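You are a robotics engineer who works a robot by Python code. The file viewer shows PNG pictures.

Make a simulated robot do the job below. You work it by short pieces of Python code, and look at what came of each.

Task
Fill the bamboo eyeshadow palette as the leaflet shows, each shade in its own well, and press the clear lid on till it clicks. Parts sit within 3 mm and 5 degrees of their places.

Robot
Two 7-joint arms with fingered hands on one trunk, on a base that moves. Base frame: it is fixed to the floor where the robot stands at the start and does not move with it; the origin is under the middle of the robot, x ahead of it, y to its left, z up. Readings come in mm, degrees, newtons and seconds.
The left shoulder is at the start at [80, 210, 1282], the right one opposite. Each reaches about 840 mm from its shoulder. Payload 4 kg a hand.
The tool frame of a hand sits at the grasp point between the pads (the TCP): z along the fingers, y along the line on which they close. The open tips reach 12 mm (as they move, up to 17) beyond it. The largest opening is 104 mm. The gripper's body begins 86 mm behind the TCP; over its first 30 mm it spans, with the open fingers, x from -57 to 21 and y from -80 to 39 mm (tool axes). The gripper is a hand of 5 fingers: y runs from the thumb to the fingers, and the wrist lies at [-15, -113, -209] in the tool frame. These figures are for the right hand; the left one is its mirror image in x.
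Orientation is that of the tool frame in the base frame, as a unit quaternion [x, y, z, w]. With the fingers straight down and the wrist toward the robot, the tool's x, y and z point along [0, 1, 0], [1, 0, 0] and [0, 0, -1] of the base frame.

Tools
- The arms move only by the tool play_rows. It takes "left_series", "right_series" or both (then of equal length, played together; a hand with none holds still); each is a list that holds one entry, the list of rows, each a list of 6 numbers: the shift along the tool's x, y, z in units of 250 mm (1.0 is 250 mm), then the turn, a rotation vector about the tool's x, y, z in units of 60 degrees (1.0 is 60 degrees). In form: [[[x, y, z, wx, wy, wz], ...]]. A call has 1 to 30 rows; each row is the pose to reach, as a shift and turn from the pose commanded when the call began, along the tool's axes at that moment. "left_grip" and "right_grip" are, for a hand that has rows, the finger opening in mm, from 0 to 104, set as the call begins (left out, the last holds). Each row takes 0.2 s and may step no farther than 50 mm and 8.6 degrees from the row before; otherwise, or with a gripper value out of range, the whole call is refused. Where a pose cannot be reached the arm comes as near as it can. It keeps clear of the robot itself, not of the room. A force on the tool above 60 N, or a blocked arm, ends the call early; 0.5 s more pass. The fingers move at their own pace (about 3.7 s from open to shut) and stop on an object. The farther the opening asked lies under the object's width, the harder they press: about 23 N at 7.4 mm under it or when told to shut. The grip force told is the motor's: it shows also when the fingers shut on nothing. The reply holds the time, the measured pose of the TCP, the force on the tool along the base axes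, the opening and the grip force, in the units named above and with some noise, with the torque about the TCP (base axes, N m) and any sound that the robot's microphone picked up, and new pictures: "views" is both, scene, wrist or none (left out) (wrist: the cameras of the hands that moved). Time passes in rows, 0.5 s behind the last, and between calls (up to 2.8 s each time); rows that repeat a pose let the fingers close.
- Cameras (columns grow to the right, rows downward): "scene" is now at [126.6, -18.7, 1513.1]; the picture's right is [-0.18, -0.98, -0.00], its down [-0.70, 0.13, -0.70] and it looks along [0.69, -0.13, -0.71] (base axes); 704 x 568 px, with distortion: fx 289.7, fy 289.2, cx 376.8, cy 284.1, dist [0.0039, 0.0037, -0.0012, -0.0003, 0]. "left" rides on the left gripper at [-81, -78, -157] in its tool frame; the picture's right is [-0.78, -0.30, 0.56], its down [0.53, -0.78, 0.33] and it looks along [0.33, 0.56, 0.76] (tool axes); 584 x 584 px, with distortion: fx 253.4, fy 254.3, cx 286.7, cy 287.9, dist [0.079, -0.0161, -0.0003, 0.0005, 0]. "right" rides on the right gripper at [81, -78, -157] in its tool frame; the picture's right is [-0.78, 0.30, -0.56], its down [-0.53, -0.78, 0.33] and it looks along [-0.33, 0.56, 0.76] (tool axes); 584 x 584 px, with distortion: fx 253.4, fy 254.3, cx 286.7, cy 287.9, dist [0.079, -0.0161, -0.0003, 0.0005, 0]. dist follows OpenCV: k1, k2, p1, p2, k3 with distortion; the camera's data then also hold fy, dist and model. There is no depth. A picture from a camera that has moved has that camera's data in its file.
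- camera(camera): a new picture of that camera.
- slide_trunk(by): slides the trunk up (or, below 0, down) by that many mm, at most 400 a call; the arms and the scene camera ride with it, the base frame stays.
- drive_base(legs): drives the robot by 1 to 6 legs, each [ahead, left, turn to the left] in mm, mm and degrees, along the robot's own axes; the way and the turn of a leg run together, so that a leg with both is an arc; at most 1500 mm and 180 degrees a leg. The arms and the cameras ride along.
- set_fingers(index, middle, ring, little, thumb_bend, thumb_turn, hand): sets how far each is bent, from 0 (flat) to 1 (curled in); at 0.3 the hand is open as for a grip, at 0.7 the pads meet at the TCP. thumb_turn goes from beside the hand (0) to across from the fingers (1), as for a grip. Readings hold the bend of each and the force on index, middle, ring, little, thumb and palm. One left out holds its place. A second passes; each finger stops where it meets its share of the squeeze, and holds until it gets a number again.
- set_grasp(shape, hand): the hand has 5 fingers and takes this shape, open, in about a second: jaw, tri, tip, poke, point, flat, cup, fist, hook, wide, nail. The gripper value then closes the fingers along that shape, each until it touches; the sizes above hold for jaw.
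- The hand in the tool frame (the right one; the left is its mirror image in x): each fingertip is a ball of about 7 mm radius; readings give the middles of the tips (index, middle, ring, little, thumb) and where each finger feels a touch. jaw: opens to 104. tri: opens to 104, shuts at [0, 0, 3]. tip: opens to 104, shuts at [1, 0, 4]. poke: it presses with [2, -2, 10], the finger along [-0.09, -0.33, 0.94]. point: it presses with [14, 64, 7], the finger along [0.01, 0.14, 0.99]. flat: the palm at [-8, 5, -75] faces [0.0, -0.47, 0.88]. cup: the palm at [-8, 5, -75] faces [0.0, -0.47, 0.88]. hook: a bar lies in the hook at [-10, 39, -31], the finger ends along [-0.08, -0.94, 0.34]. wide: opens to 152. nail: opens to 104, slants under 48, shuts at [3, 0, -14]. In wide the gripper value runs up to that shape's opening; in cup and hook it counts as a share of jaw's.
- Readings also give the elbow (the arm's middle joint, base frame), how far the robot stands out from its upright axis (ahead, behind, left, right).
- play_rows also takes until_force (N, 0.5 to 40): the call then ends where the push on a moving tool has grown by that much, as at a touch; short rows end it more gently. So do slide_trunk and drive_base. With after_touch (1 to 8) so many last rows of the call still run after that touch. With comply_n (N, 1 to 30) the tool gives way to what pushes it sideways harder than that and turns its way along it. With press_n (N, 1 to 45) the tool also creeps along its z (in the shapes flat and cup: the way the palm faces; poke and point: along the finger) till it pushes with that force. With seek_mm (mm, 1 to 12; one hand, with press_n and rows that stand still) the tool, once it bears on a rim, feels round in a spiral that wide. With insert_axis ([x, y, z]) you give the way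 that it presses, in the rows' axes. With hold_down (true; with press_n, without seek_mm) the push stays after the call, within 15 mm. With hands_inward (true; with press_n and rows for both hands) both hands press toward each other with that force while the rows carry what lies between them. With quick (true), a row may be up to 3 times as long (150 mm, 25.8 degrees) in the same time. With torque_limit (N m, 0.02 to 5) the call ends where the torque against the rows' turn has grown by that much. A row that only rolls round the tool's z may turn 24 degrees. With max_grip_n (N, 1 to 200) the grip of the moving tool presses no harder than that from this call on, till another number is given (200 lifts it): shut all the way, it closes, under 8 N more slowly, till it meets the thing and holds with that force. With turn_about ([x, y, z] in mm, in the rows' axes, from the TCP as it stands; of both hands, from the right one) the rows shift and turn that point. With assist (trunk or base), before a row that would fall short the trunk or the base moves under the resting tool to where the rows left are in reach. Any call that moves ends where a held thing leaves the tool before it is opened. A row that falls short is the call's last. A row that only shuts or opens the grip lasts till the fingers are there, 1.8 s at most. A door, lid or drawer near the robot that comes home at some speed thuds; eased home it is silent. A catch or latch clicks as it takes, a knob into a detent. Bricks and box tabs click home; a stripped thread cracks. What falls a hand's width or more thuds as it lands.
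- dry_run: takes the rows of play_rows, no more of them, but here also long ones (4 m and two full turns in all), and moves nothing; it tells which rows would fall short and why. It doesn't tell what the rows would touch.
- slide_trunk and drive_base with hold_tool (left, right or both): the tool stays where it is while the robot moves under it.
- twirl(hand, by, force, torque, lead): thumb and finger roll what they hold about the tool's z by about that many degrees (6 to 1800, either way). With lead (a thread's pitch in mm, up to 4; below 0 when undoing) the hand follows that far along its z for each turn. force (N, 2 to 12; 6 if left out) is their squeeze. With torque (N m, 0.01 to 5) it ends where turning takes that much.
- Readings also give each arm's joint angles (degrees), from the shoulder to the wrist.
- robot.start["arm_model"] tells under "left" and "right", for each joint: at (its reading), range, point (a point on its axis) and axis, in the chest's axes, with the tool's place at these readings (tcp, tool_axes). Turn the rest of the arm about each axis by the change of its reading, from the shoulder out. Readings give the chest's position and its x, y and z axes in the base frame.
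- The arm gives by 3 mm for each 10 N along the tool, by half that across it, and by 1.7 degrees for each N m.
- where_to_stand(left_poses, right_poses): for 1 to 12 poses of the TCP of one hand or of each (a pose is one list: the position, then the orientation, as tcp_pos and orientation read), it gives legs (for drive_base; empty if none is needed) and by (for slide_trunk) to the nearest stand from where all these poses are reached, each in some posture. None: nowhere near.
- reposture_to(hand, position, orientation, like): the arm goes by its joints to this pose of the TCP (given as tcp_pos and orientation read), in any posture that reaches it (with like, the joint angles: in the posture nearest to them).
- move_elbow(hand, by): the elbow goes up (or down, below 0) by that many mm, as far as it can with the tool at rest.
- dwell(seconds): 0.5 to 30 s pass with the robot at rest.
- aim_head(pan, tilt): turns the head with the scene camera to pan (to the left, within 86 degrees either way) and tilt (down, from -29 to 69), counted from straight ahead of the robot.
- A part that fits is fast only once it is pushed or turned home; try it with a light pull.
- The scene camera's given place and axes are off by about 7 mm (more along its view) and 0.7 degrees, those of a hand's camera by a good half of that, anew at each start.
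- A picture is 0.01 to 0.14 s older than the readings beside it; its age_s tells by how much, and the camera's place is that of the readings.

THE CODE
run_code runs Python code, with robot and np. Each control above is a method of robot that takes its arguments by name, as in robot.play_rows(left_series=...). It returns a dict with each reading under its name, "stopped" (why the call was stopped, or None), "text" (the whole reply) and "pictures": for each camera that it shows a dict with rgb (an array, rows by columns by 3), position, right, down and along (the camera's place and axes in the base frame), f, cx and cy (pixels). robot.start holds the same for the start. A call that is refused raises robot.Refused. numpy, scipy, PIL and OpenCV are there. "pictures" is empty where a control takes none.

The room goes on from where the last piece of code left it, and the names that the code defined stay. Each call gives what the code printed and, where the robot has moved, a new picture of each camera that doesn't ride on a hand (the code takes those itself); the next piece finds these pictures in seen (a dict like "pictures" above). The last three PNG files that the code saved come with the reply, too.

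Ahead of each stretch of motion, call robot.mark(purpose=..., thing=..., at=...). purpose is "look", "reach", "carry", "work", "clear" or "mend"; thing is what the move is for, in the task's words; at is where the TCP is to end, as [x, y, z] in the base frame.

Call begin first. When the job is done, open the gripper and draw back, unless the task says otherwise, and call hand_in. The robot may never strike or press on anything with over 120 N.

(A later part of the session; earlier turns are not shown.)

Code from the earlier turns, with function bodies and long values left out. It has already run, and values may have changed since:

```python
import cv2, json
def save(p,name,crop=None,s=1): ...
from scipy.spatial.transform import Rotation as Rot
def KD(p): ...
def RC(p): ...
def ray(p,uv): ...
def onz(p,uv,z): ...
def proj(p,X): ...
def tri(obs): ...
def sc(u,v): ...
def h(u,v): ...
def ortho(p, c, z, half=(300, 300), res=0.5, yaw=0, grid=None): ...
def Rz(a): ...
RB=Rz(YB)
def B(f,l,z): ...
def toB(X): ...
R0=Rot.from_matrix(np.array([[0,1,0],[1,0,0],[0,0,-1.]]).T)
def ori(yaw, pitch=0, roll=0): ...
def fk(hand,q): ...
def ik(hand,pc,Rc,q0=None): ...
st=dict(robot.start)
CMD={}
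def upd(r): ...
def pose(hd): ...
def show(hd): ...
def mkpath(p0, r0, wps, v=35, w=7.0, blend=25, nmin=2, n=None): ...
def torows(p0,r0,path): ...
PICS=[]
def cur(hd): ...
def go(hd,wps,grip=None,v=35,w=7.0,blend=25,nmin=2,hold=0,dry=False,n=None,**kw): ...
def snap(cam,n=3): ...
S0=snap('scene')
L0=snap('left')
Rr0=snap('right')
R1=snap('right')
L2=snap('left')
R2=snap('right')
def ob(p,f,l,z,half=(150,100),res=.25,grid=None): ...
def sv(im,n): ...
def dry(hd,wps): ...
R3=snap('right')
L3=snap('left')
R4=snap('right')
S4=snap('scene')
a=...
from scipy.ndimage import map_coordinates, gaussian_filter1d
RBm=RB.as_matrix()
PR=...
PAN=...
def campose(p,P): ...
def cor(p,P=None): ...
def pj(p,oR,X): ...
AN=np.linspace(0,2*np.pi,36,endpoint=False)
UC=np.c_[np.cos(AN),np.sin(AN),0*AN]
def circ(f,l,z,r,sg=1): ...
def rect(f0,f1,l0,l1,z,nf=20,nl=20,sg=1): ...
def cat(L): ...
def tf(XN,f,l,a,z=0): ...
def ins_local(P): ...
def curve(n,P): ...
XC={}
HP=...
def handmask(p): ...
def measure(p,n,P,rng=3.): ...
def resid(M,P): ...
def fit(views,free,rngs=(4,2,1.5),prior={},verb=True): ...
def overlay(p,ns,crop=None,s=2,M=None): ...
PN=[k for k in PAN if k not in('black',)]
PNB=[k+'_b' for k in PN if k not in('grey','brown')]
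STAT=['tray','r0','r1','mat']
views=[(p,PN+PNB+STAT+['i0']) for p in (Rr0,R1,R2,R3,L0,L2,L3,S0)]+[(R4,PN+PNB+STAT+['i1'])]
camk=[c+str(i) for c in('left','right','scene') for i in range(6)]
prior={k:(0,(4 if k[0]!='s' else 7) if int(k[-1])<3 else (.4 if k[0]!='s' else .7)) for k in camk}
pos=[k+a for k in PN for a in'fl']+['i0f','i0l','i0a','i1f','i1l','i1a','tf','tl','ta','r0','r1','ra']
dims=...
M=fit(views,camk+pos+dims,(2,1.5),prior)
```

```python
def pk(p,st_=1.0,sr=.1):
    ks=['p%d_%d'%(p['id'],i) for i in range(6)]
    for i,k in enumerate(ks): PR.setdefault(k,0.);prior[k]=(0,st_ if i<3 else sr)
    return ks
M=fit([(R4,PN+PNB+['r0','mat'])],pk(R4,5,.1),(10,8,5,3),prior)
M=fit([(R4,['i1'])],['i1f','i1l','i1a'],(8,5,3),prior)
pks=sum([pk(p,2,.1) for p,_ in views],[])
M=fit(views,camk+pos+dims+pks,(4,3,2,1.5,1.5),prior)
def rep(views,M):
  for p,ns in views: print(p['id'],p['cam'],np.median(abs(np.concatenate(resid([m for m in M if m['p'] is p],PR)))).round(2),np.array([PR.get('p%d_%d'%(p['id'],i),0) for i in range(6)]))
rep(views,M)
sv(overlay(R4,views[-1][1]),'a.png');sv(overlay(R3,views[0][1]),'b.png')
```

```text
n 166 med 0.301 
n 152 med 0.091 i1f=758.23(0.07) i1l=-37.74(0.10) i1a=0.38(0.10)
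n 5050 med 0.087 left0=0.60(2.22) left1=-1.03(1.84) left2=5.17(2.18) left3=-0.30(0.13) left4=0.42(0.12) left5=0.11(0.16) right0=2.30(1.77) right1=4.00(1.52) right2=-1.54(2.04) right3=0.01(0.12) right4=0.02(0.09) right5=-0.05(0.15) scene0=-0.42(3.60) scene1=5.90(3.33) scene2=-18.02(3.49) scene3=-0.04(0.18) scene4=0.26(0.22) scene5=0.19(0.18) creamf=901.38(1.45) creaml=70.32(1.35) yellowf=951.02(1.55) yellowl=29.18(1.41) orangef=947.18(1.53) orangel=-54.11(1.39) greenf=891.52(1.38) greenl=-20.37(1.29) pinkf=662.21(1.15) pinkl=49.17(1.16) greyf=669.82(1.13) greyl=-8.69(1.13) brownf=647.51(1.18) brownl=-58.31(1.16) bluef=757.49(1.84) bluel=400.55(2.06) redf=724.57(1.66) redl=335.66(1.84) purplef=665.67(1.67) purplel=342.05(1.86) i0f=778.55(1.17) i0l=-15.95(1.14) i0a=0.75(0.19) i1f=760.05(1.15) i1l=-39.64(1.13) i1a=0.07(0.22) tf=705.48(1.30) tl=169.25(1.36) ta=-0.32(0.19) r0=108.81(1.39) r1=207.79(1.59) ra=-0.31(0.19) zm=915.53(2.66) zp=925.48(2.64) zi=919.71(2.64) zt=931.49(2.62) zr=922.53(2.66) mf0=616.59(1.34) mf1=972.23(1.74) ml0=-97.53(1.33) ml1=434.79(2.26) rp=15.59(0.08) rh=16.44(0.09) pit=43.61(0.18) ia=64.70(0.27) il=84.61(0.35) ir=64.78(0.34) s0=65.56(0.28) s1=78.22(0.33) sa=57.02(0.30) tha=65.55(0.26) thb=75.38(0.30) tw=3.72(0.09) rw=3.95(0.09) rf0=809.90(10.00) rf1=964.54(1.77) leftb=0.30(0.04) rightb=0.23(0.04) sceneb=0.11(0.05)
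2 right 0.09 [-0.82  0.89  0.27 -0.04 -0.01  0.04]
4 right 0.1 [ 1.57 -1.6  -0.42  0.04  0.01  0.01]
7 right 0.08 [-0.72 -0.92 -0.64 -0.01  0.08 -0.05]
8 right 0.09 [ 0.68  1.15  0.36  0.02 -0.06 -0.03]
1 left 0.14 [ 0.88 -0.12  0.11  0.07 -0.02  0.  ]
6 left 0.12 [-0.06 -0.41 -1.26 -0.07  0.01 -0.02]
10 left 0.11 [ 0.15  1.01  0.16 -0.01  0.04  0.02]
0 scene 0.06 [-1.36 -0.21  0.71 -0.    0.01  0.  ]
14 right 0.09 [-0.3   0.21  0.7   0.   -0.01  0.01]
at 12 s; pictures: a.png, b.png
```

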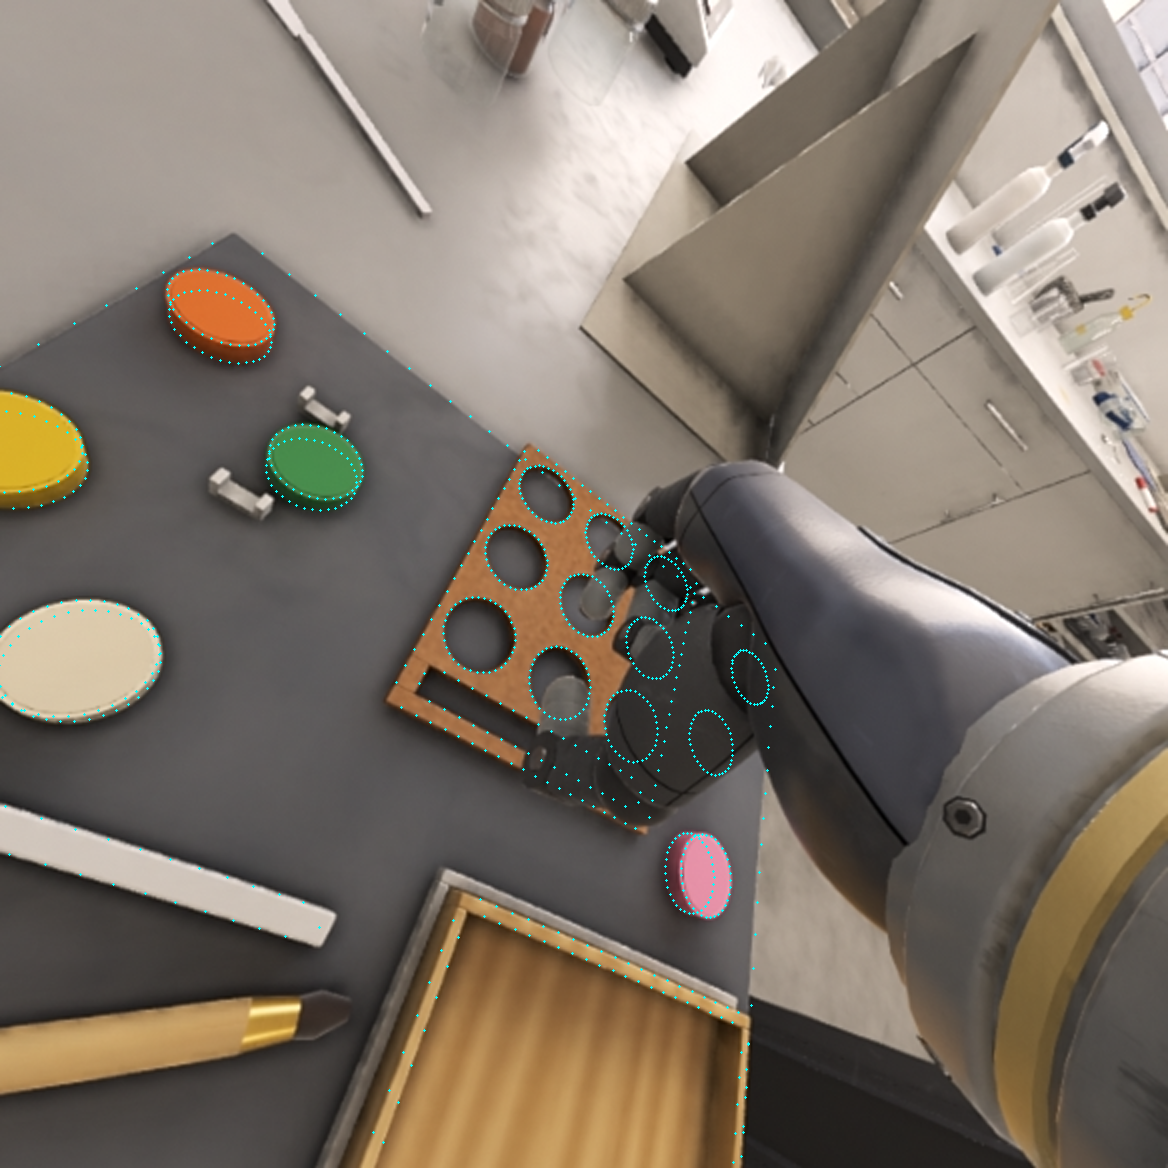

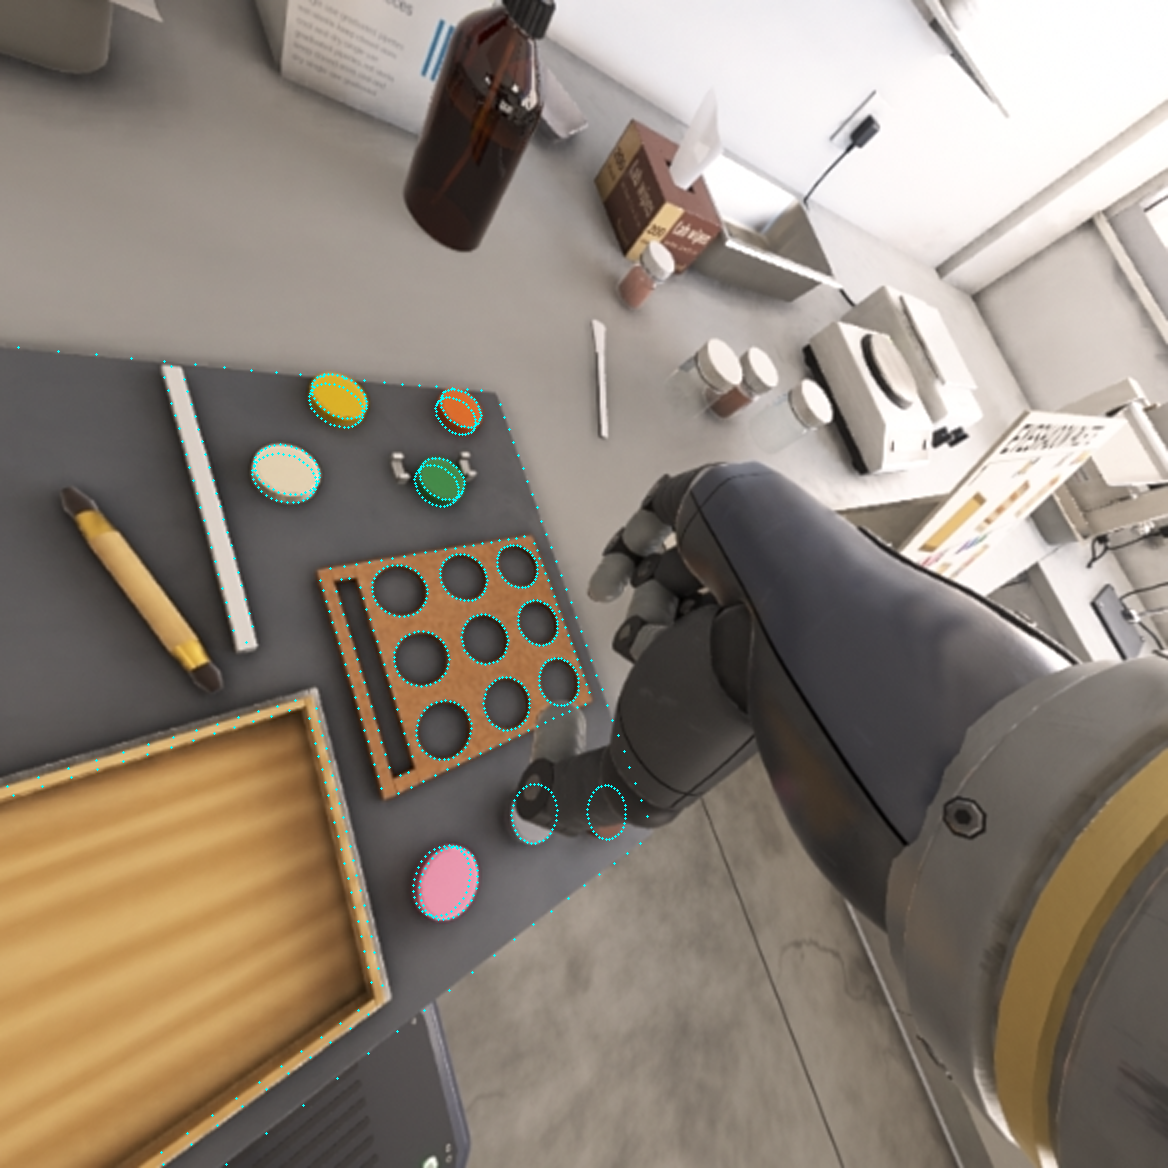

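```python
MT={'right':(np.array([81,-77.6,-157.5]),Rot.from_rotvec(np.radians([-38.58,38.55,143.66])).as_matrix()),
    'left':(np.array([-81.3,-78,-157.1]),Rot.from_rotvec(np.radians([-38.55,-38.55,-143.65])).as_matrix())}
def toolpose(p,P=None):
    P=P or PR;k='p%d_'%p['id'];g=lambda i:P.get(k+str(i),0.)
    R=RBm.T@RC(p)@cv2.Rodrigues(np.radians([g(3),g(4),g(5)]))[0];o=RBm.T@p['position']+[g(0),g(1),g(2)]
    t,Rm=MT[p['cam']];Rt=R@Rm.T;return o-Rt@t,Rt
def tipsB(p):
    t,R=toolpose(p);return np.array(p['st'][p['cam']+'_fingertips'])@R.T+t
def ball(p,c,r=7):
    o=campose(p,PR)[0];d=(c-o)/np.linalg.norm(c-o);a=np.cross(d,[1,0,0]);a/=np.linalg.norm(a);b=np.cross(d,a)
    return c+r*(np.outer(np.cos(AN),a)+np.outer(np.sin(AN),b))
pks=sum([pk(p,.9,.06) for p,_ in views],[])
M=fit(views,camk+pos+dims+pks,(1.5,),prior);rep(views,M)
ims=[]
for p in (R2,R3,R4):
    T=tipsB(p);ims.append(overlay(p,[ball(p,T[0]),ball(p,T[4])],(225,240,335,440),5))
sv(np.hstack(ims),'a.png')
print(toolpose(R4),tipsB(R4))
```

```text
n 5053 med 0.088 left0=-0.48(1.79) left1=-0.09(1.37) left2=4.85(1.93) left3=-0.33(0.10) left4=0.39(0.10) left5=0.07(0.12) right0=1.80(1.48) right1=4.83(1.14) right2=-2.39(1.84) right3=0.04(0.09) right4=-0.02(0.07) right5=-0.09(0.11) scene0=-0.71(3.10) scene1=7.35(2.90) scene2=-21.98(2.63) scene3=-0.06(0.16) scene4=0.21(0.19) scene5=0.16(0.14) creamf=901.65(0.91) creaml=71.11(0.89) yellowf=951.55(0.96) yellowl=29.85(0.93) orangef=947.77(0.92) orangel=-53.78(0.89) greenf=891.83(0.82) greenl=-19.95(0.81) pinkf=661.53(0.71) pinkl=49.64(0.72) greyf=669.23(0.67) greyl=-8.48(0.68) brownf=646.95(0.72) brownl=-58.31(0.70) bluef=756.86(1.38) bluel=402.63(1.41) redf=723.84(1.23) redl=337.43(1.25) purplef=664.70(1.24) purplel=343.80(1.26) i0f=778.39(0.67) i0l=-15.61(0.67) i0a=0.81(0.15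) i1f=759.87(0.65) i1l=-39.43(0.65) i1a=0.13(0.18) tf=704.84(0.88) tl=170.27(0.90) ta=-0.26(0.15) r0=109.75(0.92) r1=209.16(1.09) ra=-0.25(0.14) zm=914.13(2.44) zp=924.15(2.42) zi=918.38(2.42) zt=930.18(2.41) zr=921.25(2.44) mf0=615.56(0.91) mf1=972.74(1.16) ml0=-97.46(0.82) ml1=437.15(1.56) rp=15.65(0.07) rh=16.51(0.07) pit=43.78(0.12) ia=64.96(0.19) il=84.94(0.24) ir=65.03(0.28) s0=65.82(0.20) s1=78.53(0.23) sa=57.25(0.24) tha=65.82(0.17) thb=75.72(0.20) tw=3.73(0.09) rw=3.96(0.09) rf0=809.82(10.00) rf1=964.94(1.22) leftb=0.30(0.04) rightb=0.23(0.04) sceneb=0.11(0.05)
2 right 0.09 [-0.71  0.37  0.28 -0.02 -0.02  0.04]
4 right 0.11 [ 0.73 -0.73 -0.11  0.01  0.02  0.  ]
7 right 0.08 [-0.25 -0.69 -0.29 -0.01  0.05 -0.03]
8 right 0.09 [ 0.89  1.    0.12  0.02 -0.05 -0.02]
1 left 0.14 [ 0.29 -0.01  0.32  0.05 -0.01  0.  ]
6 left 0.12 [-0.18 -0.42 -0.91 -0.05  0.01 -0.02]
10 left 0.11 [ 0.05  0.64  0.43 -0.01  0.    0.02]
0 scene 0.06 [-0.34 -0.05  0.17 -0.    0.    0.  ]
14 right 0.09 [-0.46 -0.22  0.07  0.    0.    0.01]
(array([780.39,  12.72, 956.  ]), array([[ 1.,  0., -0.],
       [ 0., -1., -0.],
       [-0.,  0., -1.]])) [[ 782.28   -7.03  970.36]
 [ 771.42   16.53 1003.1 ]
 [ 755.51   20.19 1011.4 ]
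 [ 743.21   21.56 1016.81]
 [ 782.32   33.17  970.43]]
at 12 s; pictures: a.png
```

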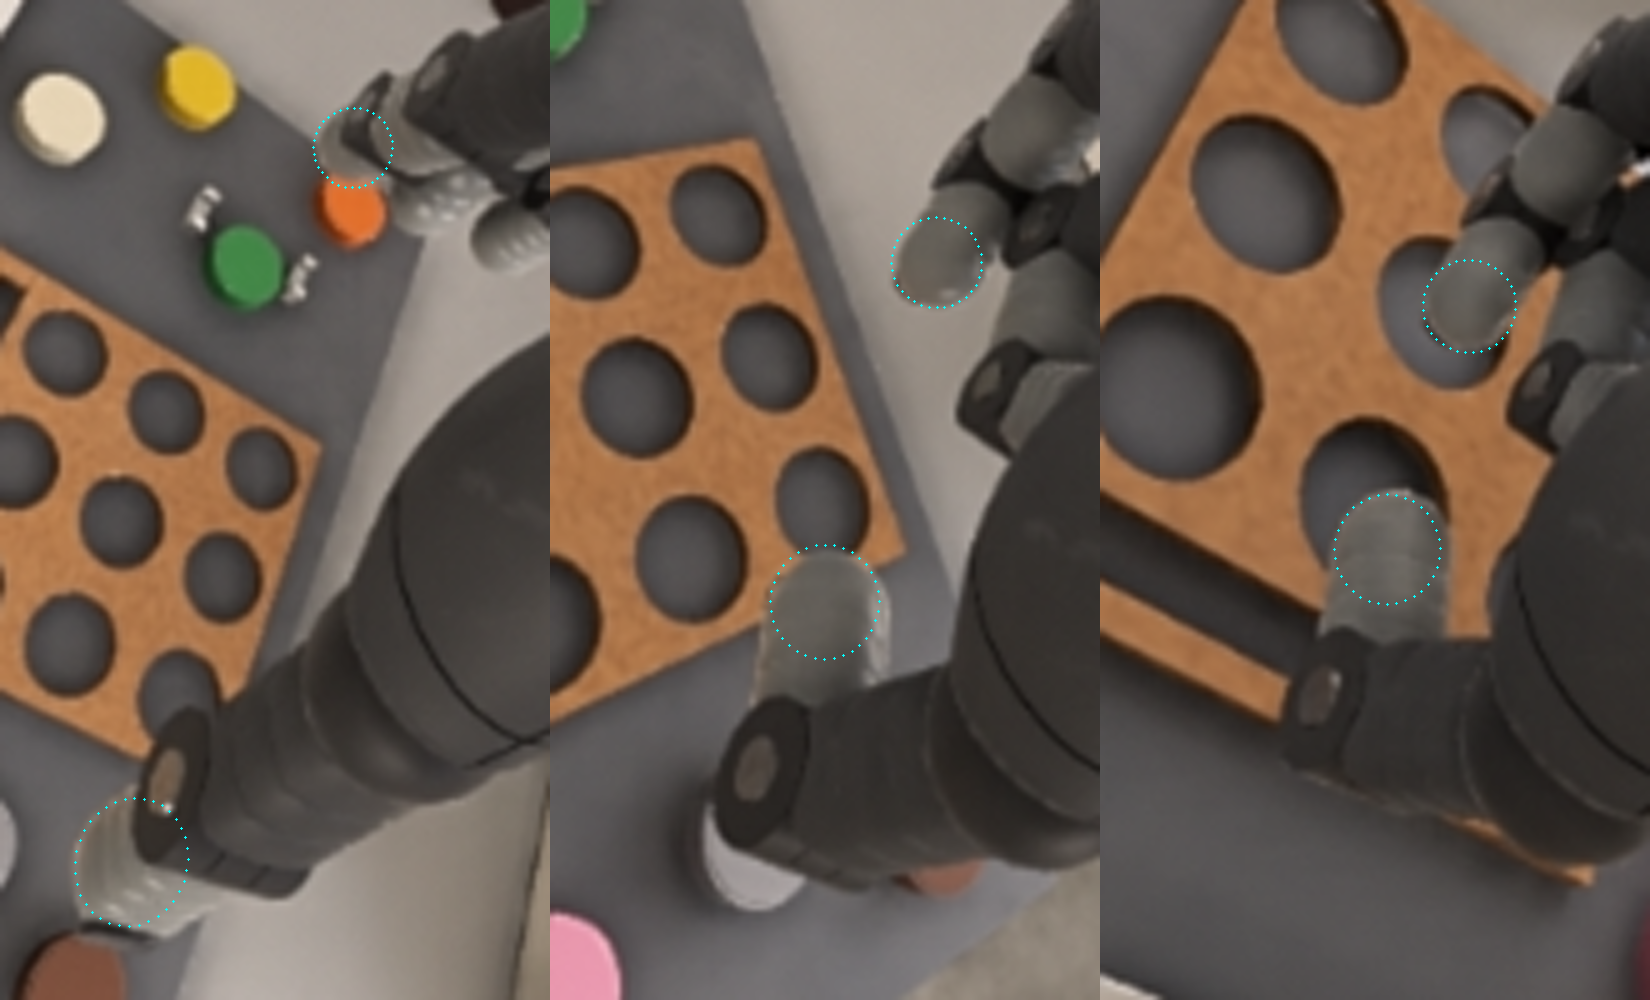

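```python
robot.mark(purpose='reach',thing='palette insert',at=B(757.8,-17.6,907).tolist())
go('right',[(B(757.8,-17.6,932),ori(-90)),(B(757.8,-17.6,912),ori(-90))],v=16,blend=10)
R5=snap('right',2)
def loc(p,ns,extra=[],free=[],rngs=(5,3,1.5),verb=True):
    fit([(p,ns)],pk(p,.9,.06),rngs[:2],prior,False)
    M=fit([(p,ns+extra)],pk(p,.9,.06)+free,rngs if extra else rngs[2:],prior,verb)
    t,R=toolpose(p)
    if verb:print('tool',t,(Rot.from_matrix(R)*R0.inv()).as_euler('ZYX',degrees=True),'off',np.array([PR['p%d_%d'%(p['id'],i)] for i in range(6)]))
    return M
loc(R5,PN+PNB+STAT,['i1'],['i1f','i1l','i1a']);print(tipsB(R5)[[0,4]])
sv(overlay(R5,PN+STAT+['i1']),'a.png')
```

```text
right t 13.6 B [756.45 -15.65 911.6 ] ypr [-89.85  -0.23   0.04] F [0.5, 0.4, 0.0] w 26.0 gf 0.0 ff [0.1, 0.0, 0.0, 0.0, 0.0, 0.0] stop None
  > right joints allow a turn about the tool's z of: [60.0, -130.0]
n 312 med 0.114 i1f=759.88(0.10) i1l=-39.39(0.08) i1a=0.12(0.06)
tool [757.15 -16.47 913.57] [-89.72  -0.24  -0.09] off [-1.02 -0.57  0.71 -0.02  0.01  0.07]
[[759.07 -36.2  927.95]
 [759.07   4.   927.98]]
at 14 s; pictures: scene, a.png
```

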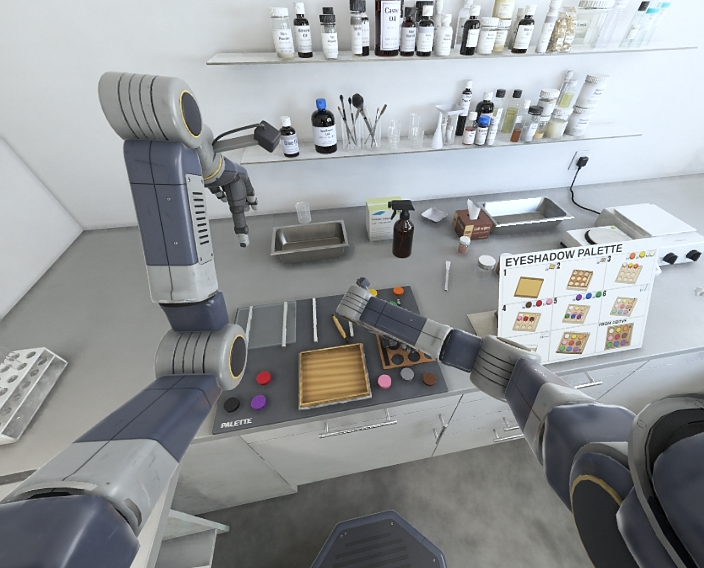

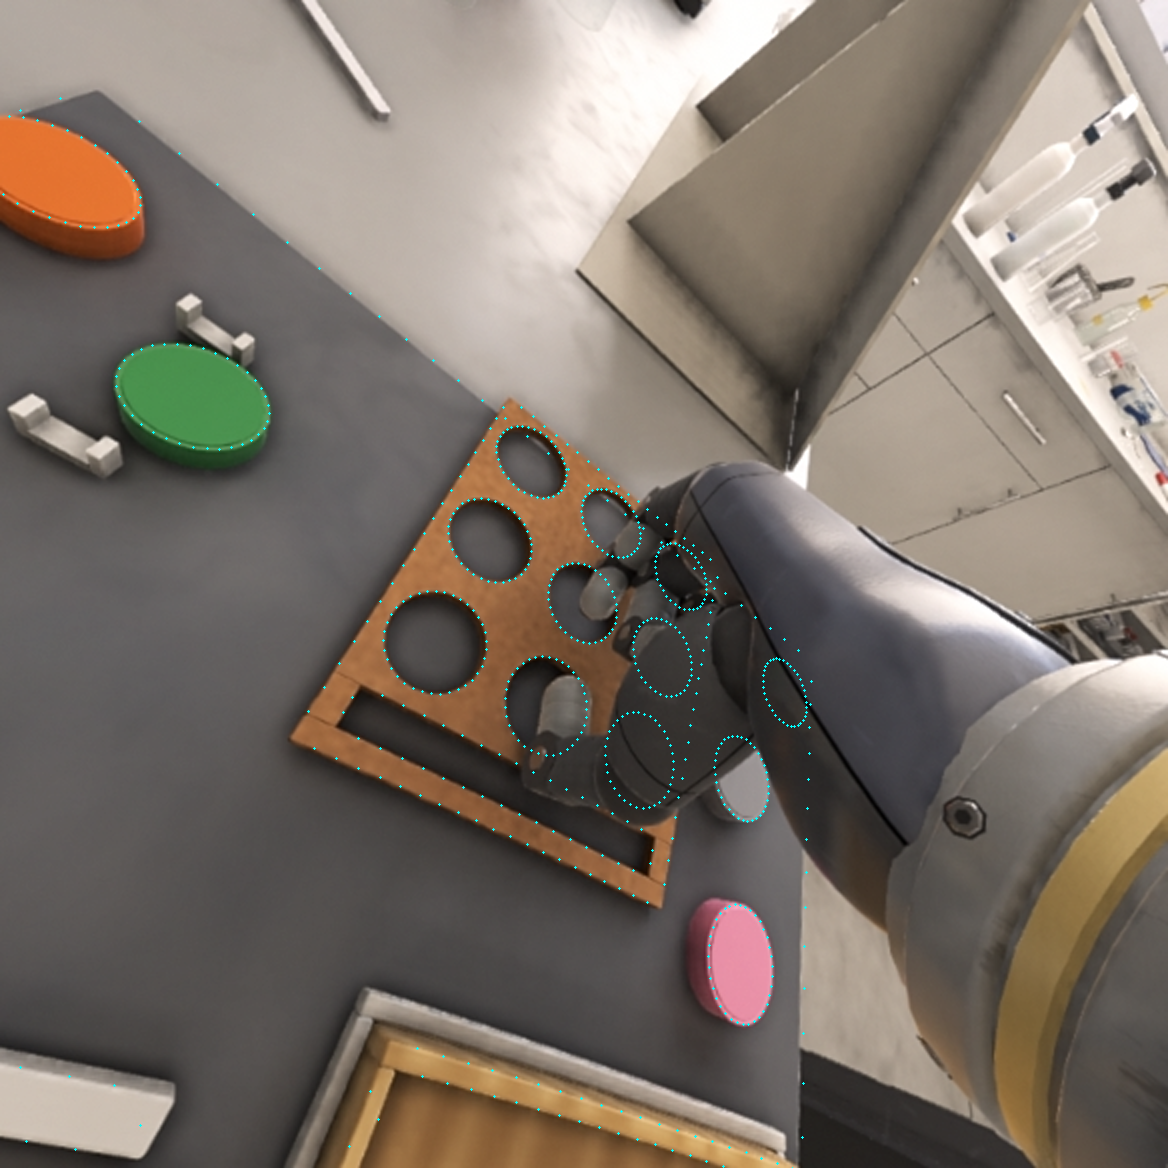

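```python
def rel(hd,d,n=2,hold=0,dyaw=0,grip=None,rv=None,**kw):
    p0,r0=cur(hd);d=B(*d)
    rv=np.radians(RB.apply(rv if rv is not None else [0,0,dyaw]))
    path=[(p0+d*(i+1)/n,Rot.from_rotvec(rv*(i+1)/n)*r0) for i in range(n)];path+=[path[-1]]*hold
    a={hd+'_series':[torows(p0,r0,path)]}
    if grip is not None:a[hd+'_grip']=grip
    r=upd(robot.play_rows(**a,**kw))
    if r['stopped'] or 'press_n' in kw or 'comply_n' in kw: CMD.pop(hd,None)
    else: CMD[hd]=path[-1]
    show(hd);ft=st[hd+'_fingertips'];print('  tips',ft[0],ft[4],'M',st[hd+'_moment'])
    for ln in r['text'].split('\n'):
        if not ln.startswith(('left_','right_','time','trunk travel','robot x','stands out','chest','head pan')) and 'joints allow' not in ln or 'mean' in ln or 'touch' in ln: print('  >',ln)
    return r
r=rel('right',(.6,-1.4,0),1,hold=5,press_n=3)
R6=snap('right',2);loc(R6,PN+PNB+STAT,['i1'],['i1f','i1l','i1a']);print(tipsB(R6)[[0,4]])
save(R6,'a.png',(200,230,380,430),5)
```

```text
right t 15.0 B [757.61 -16.71 904.8 ] ypr [-89.85  -0.25  -0.07] F [0.0, -0.9, -0.5] w 26.0 gf 0.0 ff [0.0, 0.0, 0.0, 0.1, 0.2, 0.0] stop None
  tips [1.8, 19.8, -14.3] [2.0, -20.4, -14.5] M [0.01, 0.01, 0.01]
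  > left_mean force: [0.04, -0.05, 0.01]
  > right_mean force: [-0.1, -0.08, -0.17]
n 295 med 0.123 i1f=759.85(0.10) i1l=-39.41(0.08) i1a=0.11(0.06)
tool [758.09 -18.2  906.86] [-89.77  -0.27  -0.12] off [-1.07  0.37 -0.07 -0.01 -0.01  0.03]
[[760.   -37.93 921.25]
 [760.04   2.27 921.26]]
at 15 s; pictures: scene, a.png
```

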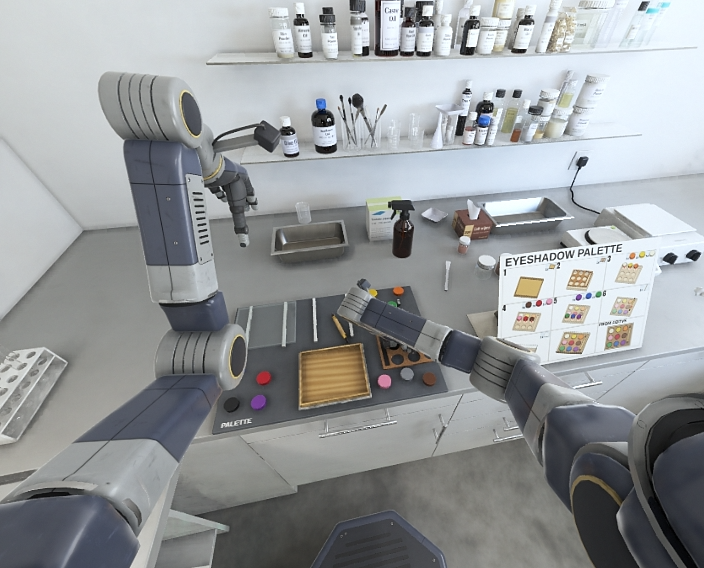

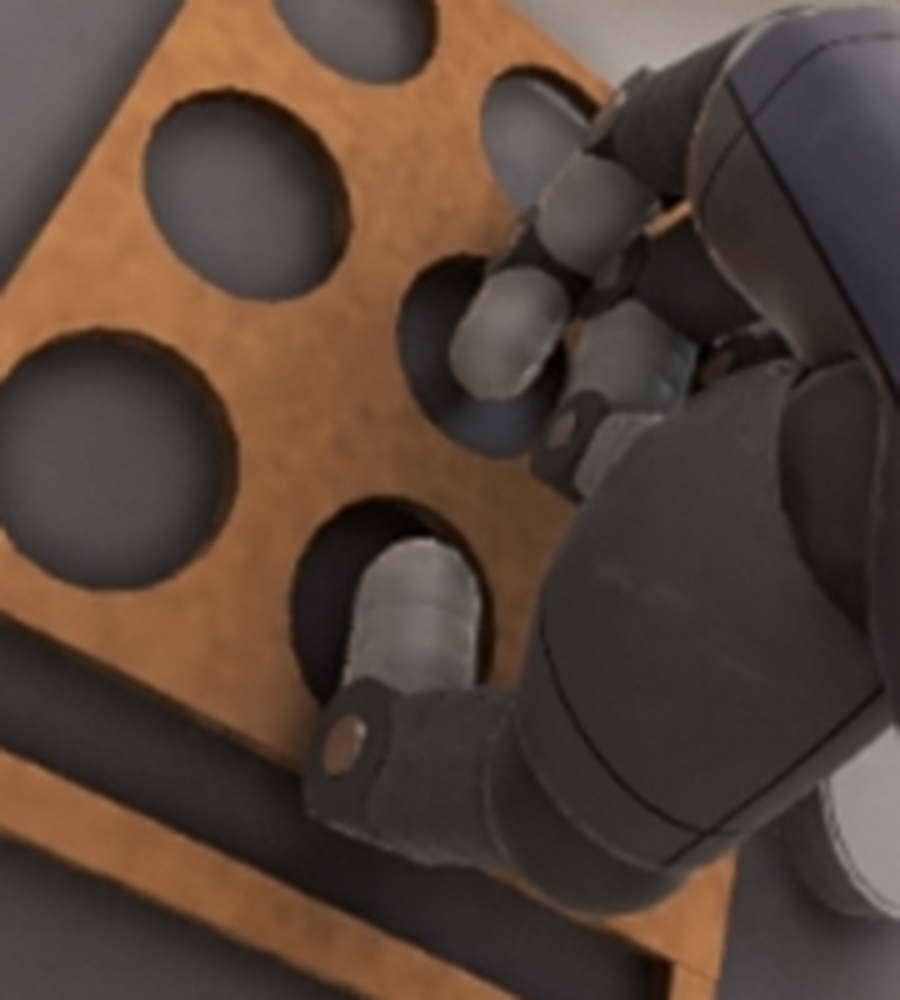

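```python
r=rel('right',(0,0,0),1,hold=3,press_n=3)
R7=snap('right',2);loc(R7,PN+PNB+STAT,['i1'],['i1f','i1l','i1a']);print(tipsB(R7)[[0,4]])
```

```text
right t 16.0 B [758.34 -17.5  903.5 ] ypr [-89.85  -0.2    0.15] F [0.7, -1.3, 3.5] w 26.0 gf 0.0 ff [1.6, 0.0, 0.0, 0.0, 2.7, 0.0] stop None
  tips [1.8, 19.8, -14.3] [2.0, -20.4, -14.5] M [0.07, 0.0, -0.03]
  > left_mean force: [0.04, -0.25, 0.03]
  > right_mean force: [0.71, -0.28, 2.84]
  > right_touch: [[-0.5, 38.0, -14.4], -, -, -, [-0.4, -38.6, -10.9]]
n 294 med 0.113 i1f=759.80(0.10) i1l=-39.34(0.08) i1a=0.11(0.06)
tool [757.88 -18.03 906.01] [-89.76  -0.12   0.05] off [-0.59  0.18  2.01 -0.01  0.03  0.03]
[[759.75 -37.79 920.35]
 [759.78   2.41 920.46]]
at 16 s; pictures: scene
```

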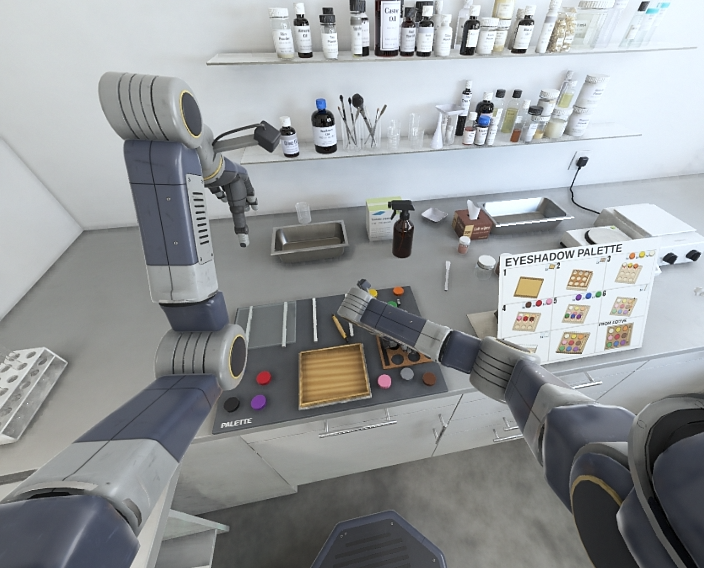

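```python
r=rel('right',(0,0,0),1,hold=6,press_n=3,grip=0,max_grip_n=6)
print(st['right_bend'])
R8=snap('right',2);loc(R8,PN+PNB+STAT,['i1'],['i1f','i1l','i1a']);print(tipsB(R8)[[0,4]])
save(R8,'a.png',(200,230,380,430),5)
```

```text
right t 18.8 B [758.05 -18.14 903.1 ] ypr [-89.85  -0.23   0.04] F [0.0, 0.0, 2.0] w 6.0 gf 5.7 ff [6.7, 0.0, 0.0, 0.0, 5.4, 0.1] stop None
  tips [4.8, 9.8, -12.9] [2.6, -13.0, -15.0] M [-0.02, 0.01, 0.02]
  > left_mean force: [0.09, 0.09, -0.18]
  > right_mean force: [-0.88, -0.34, 2.99]
  > right_touch: [[2.6, 4.1, -8.9], -, -, -, [0.9, -7.0, -10.4]]
[0.75, 1.0, 1.0, 1.0, 0.5, 1.0]
n 286 med 0.109 i1f=759.92(0.10) i1l=-38.10(0.08) i1a=0.16(0.06)
tool [757.6  -18.67 905.55] [-89.76  -0.21   0.04] off [-1.25 -0.56  0.92 -0.    0.03  0.04]
[[762.43 -28.4  918.49]
 [760.13  -5.6  920.51]]
at 19 s; pictures: scene, a.png
```

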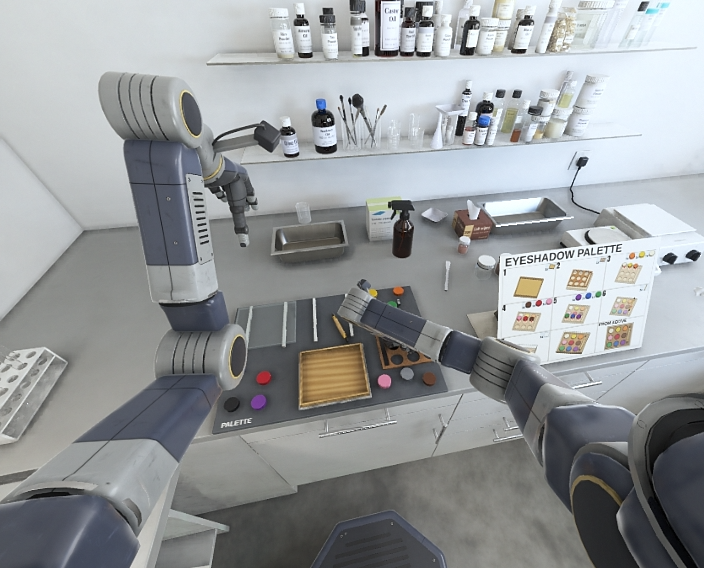

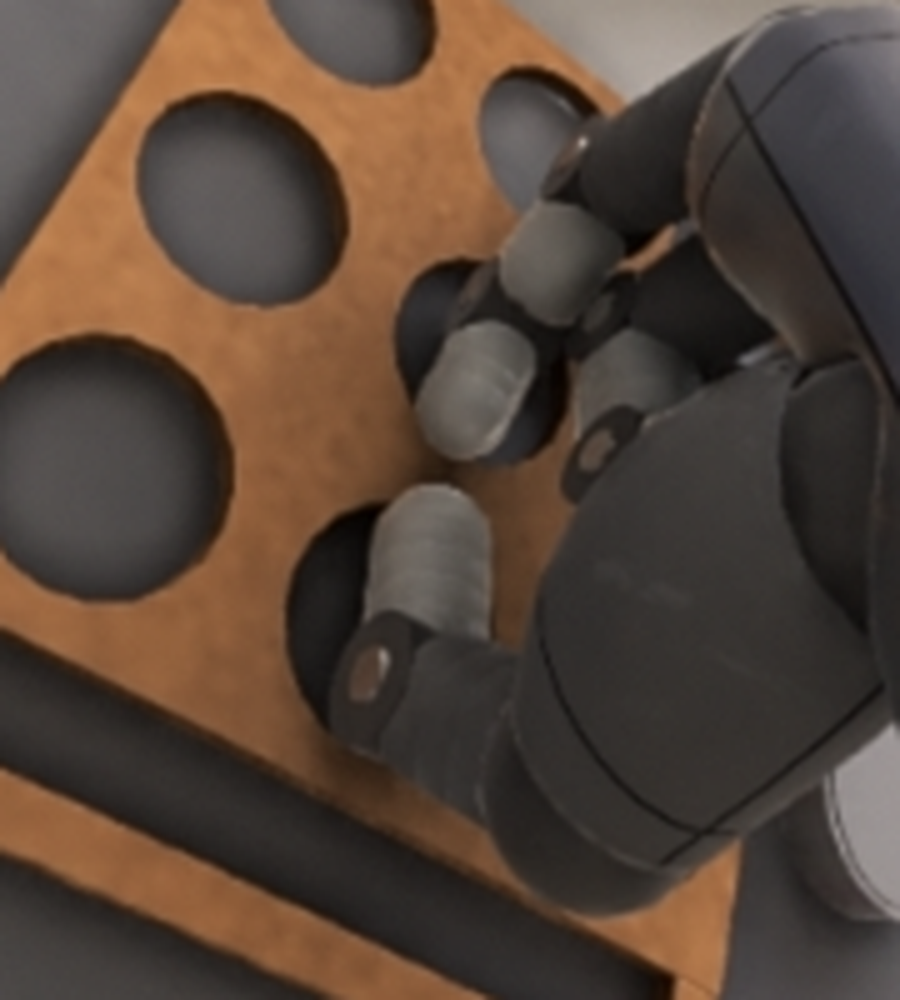

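```python
robot.mark(purpose='carry',thing='palette insert',at=B(707,160,909).tolist())
r=rel('right',(0,0,48),6)
R9=snap('right',2);S9=snap('scene',2);loc(R9,PN+PNB+STAT)
save(R9,'a.png',s=2);save(S9,'b.png',(280,260,480,420),6)
```

```text
right t 20.4 B [758.91 -17.6  951.2 ] ypr [-89.85  -0.11   0.02] F [0.1, -0.1, 0.0] w 5.4 gf 5.7 ff [4.9, 0.0, 0.1, 0.1, 5.1, 0.1] stop None
  tips [4.8, 9.8, -12.9] [2.6, -13.0, -15.0] M [0.0, 0.01, -0.02]
  > right_touch: [[0.9, 2.7, -9.2], -, -, -, [0.1, -6.7, -8.6]]
n 119 med 0.112 
tool [757.63 -17.99 952.45] [-89.77  -0.24  -0.05] off [-0.91 -1.55  0.55 -0.01  0.06  0.02]
at 20 s; pictures: scene, a.png, b.png
```

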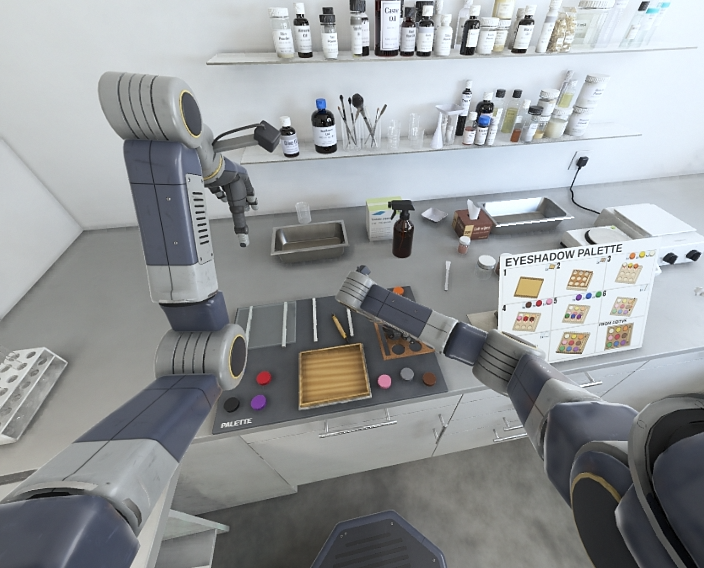

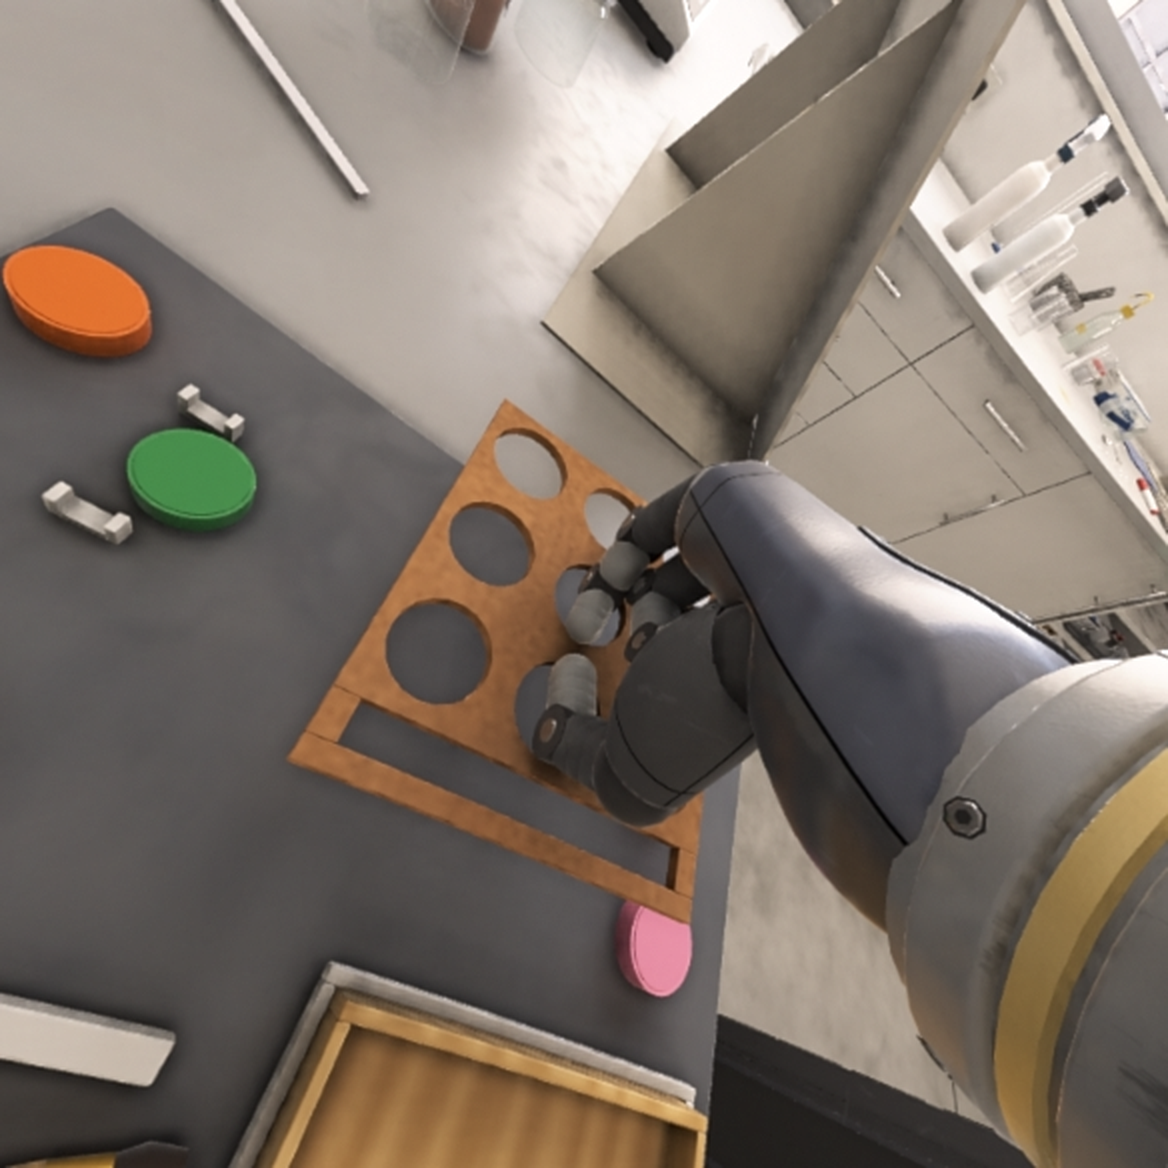

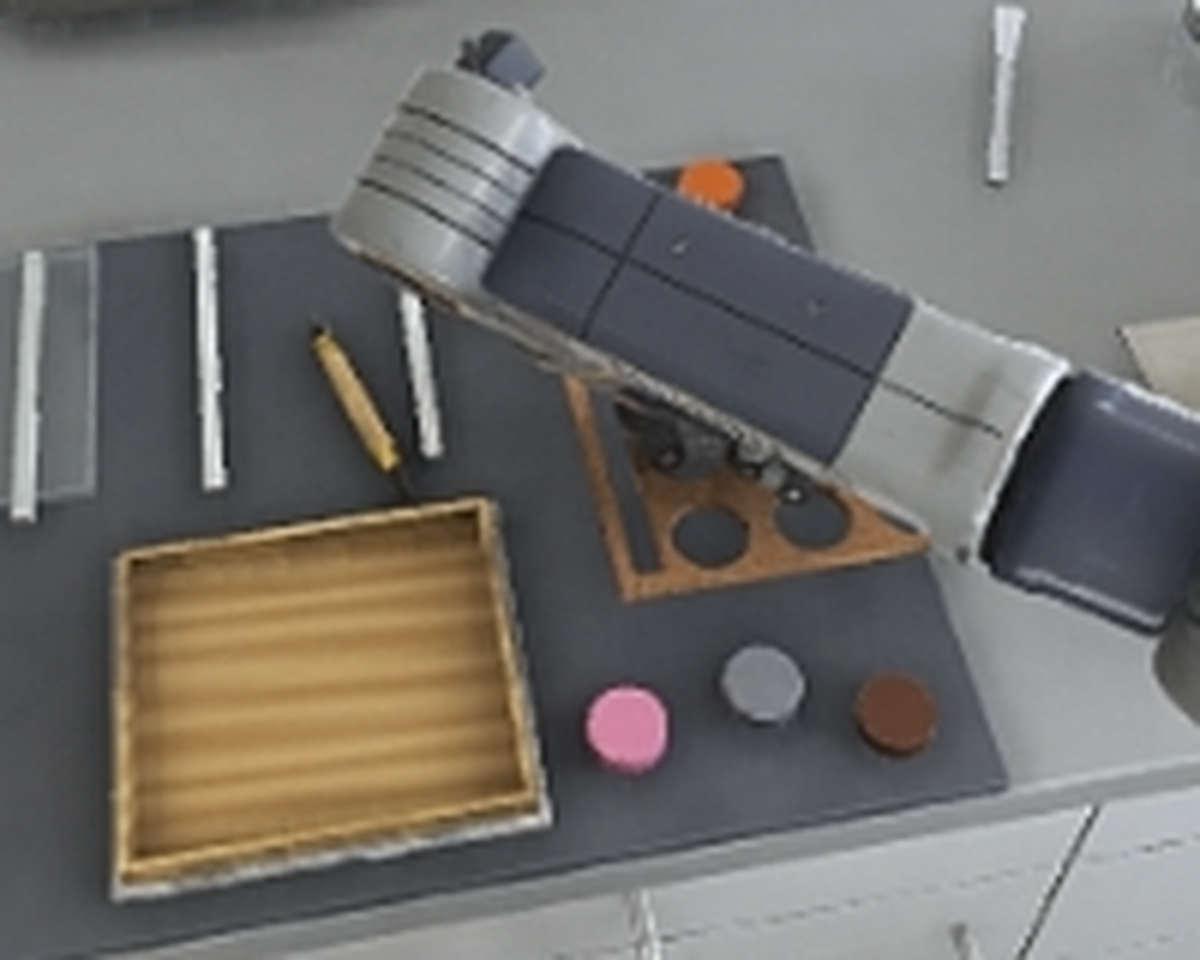

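```python
def R6d(P,n): return Rot.from_euler('ZYX',[P[n+'a'],P[n+'p'],P[n+'r']],degrees=True).as_matrix()
def ihc(P):
    X,N=ins_local(P);R=R6d(P,'ih');return X@R.T+[P['ihf'],P['ihl'],P['ihz']],N@R.T
XC['ih']=ihc
_measure=measure
def measure(p,n,P,rng=3.):
    m=_measure(p,n,P,rng)
    if m and n=='ih':
        X,N=curve(n,P);k=np.sum((campose(p,P)[0]-X)*N,1)[m['i']]<0
        for a in('i','uv','nn'):m[a]=m[a][k]
    return m
IH=['ihf','ihl','ihz','iha','ihp','ihr']
PR.update(ihf=759.9,ihl=-37.4,ihz=965.3,iha=1.,ihp=3.,ihr=0.)
M=fit([(R9,['ih'])],IH,(8,6,4,2,1.5),prior)
sv(overlay(R9,['ih'],(120,170,420,490),3.5),'a.png')
def inhand(p,n='ih'):
    t,R=toolpose(p);return R.T@(np.array([PR[n+'f'],PR[n+'l'],PR[n+'z']])-t),R.T@R6d(PR,n)
print(inhand(R9))
```

```text
n 69 med 0.144 ihf=760.23(0.17) ihl=-37.54(0.16) ihz=964.15(0.27) iha=1.14(0.12) ihp=2.53(0.36) ihr=1.38(0.28)
(array([  2.51,  19.6 , -11.63]), array([[ 1.  , -0.01,  0.04],
       [-0.02, -1.  ,  0.03],
       [ 0.04, -0.03, -1.  ]]))
at 20 s; pictures: a.png
```

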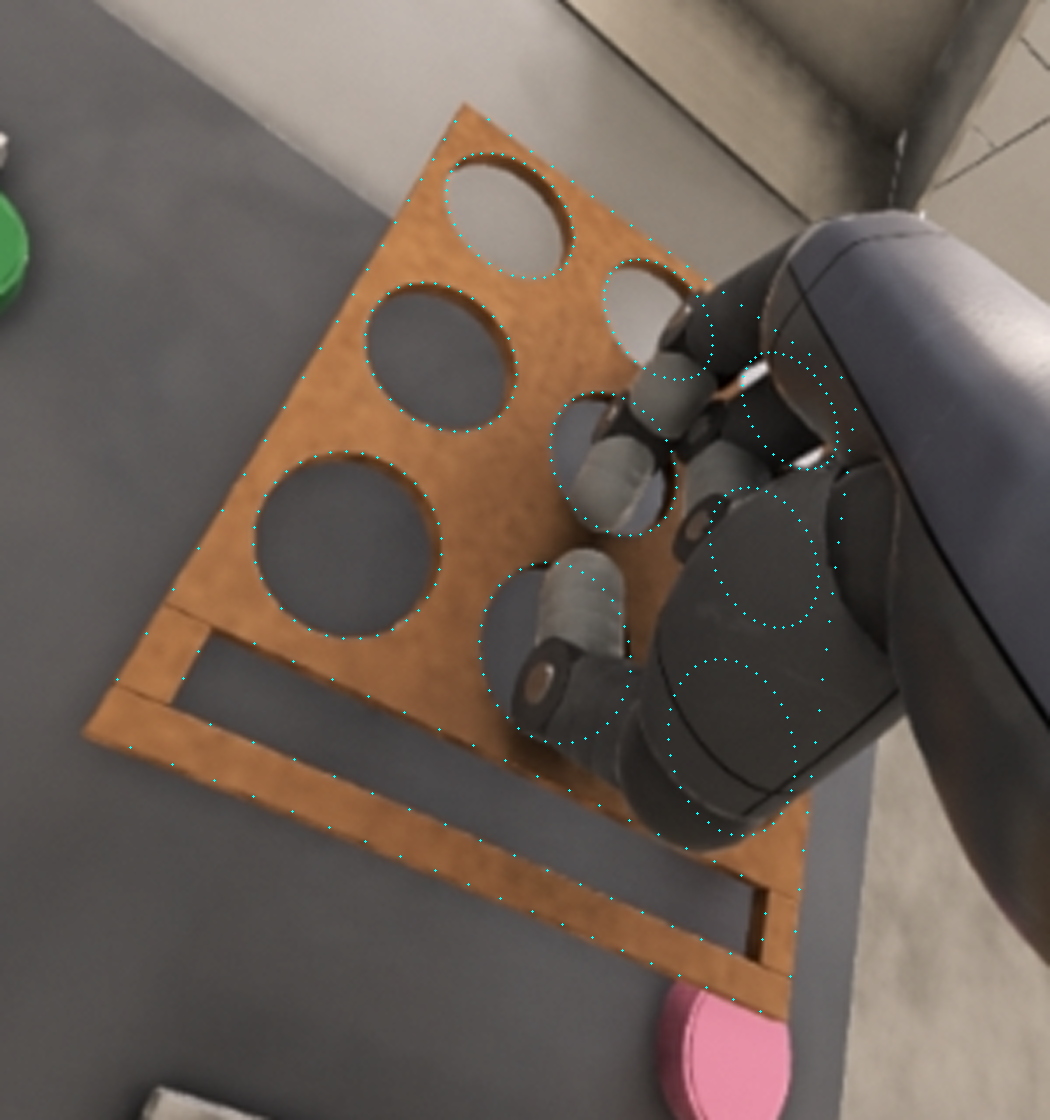

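```python
def toolfor(ih,pos,Robj):
    Rt=Robj@ih[1].T;return np.array(pos)-Rt@ih[0],Rt
def W(t,R): return B(*t),RB*Rot.from_matrix(R)
ih=inhand(R9)
t,Rt=toolfor(ih,(704.9,180.2,950),Rz(179.74).as_matrix());print(t)
wp=[(B(735,75,965),ori(0)),W(t,Rt)]
go('right',wp,dry=True)
r=go('right',wp,w=6.8)
R10=snap('right',2);S10=snap('scene',2);L10=snap('left',2);loc(R10,PN+PNB+STAT)
def setih(p,ih,n='ih'):
    t,R=toolpose(p);x=t+R@ih[0];e=Rot.from_matrix(R@ih[1]).as_euler('ZYX',degrees=True);PR.update(zip([n+a for a in 'flzapr'],map(float,np.r_[x,e])))
setih(R10,ih);M=fit([(R10,['ih'])],IH,(8,6,4,2,1.5),prior)
sv(overlay(R10,['ih','tray']),'a.png');save(S10,'b.png',(240,280,440,440),6)
```

```text
[706.51 160.89 937.74]
28 every row is in reach
right fingertips at the last pose, as now bent (base frame): [[718.0, -94.0, 951.0], [727.0, -112.0, 995.0], [741.0, -120.0, 1002.0], [752.0, -125.0, 1007.0], [710.0, -114.0, 953.0]]
right t 26.4 B [713.9  154.93 938.3 ] ypr [87.86 -2.22  2.33] F [5.8, -10.2, 2.4] w 5.8 gf 6.2 ff [27.3, 0.1, 0.0, 0.1, 13.9, 0.1] stop None
  > right joints allow a turn about the tool's z of: [20.0, -110.0]
n 78 med 0.329 
tool [715.98 153.12 939.23] [87.96 -2.12  2.34] off [ 1.01 -1.86 -0.86 -0.05  0.01 -0.02]
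n 22 med 0.056 ihf=720.02(0.31) ihl=176.34(0.23) ihz=949.79(0.48) iha=179.13(0.41) ihp=9.75(0.87) ihr=-6.95(0.63)
at 27 s; pictures: scene, a.png, b.png
```

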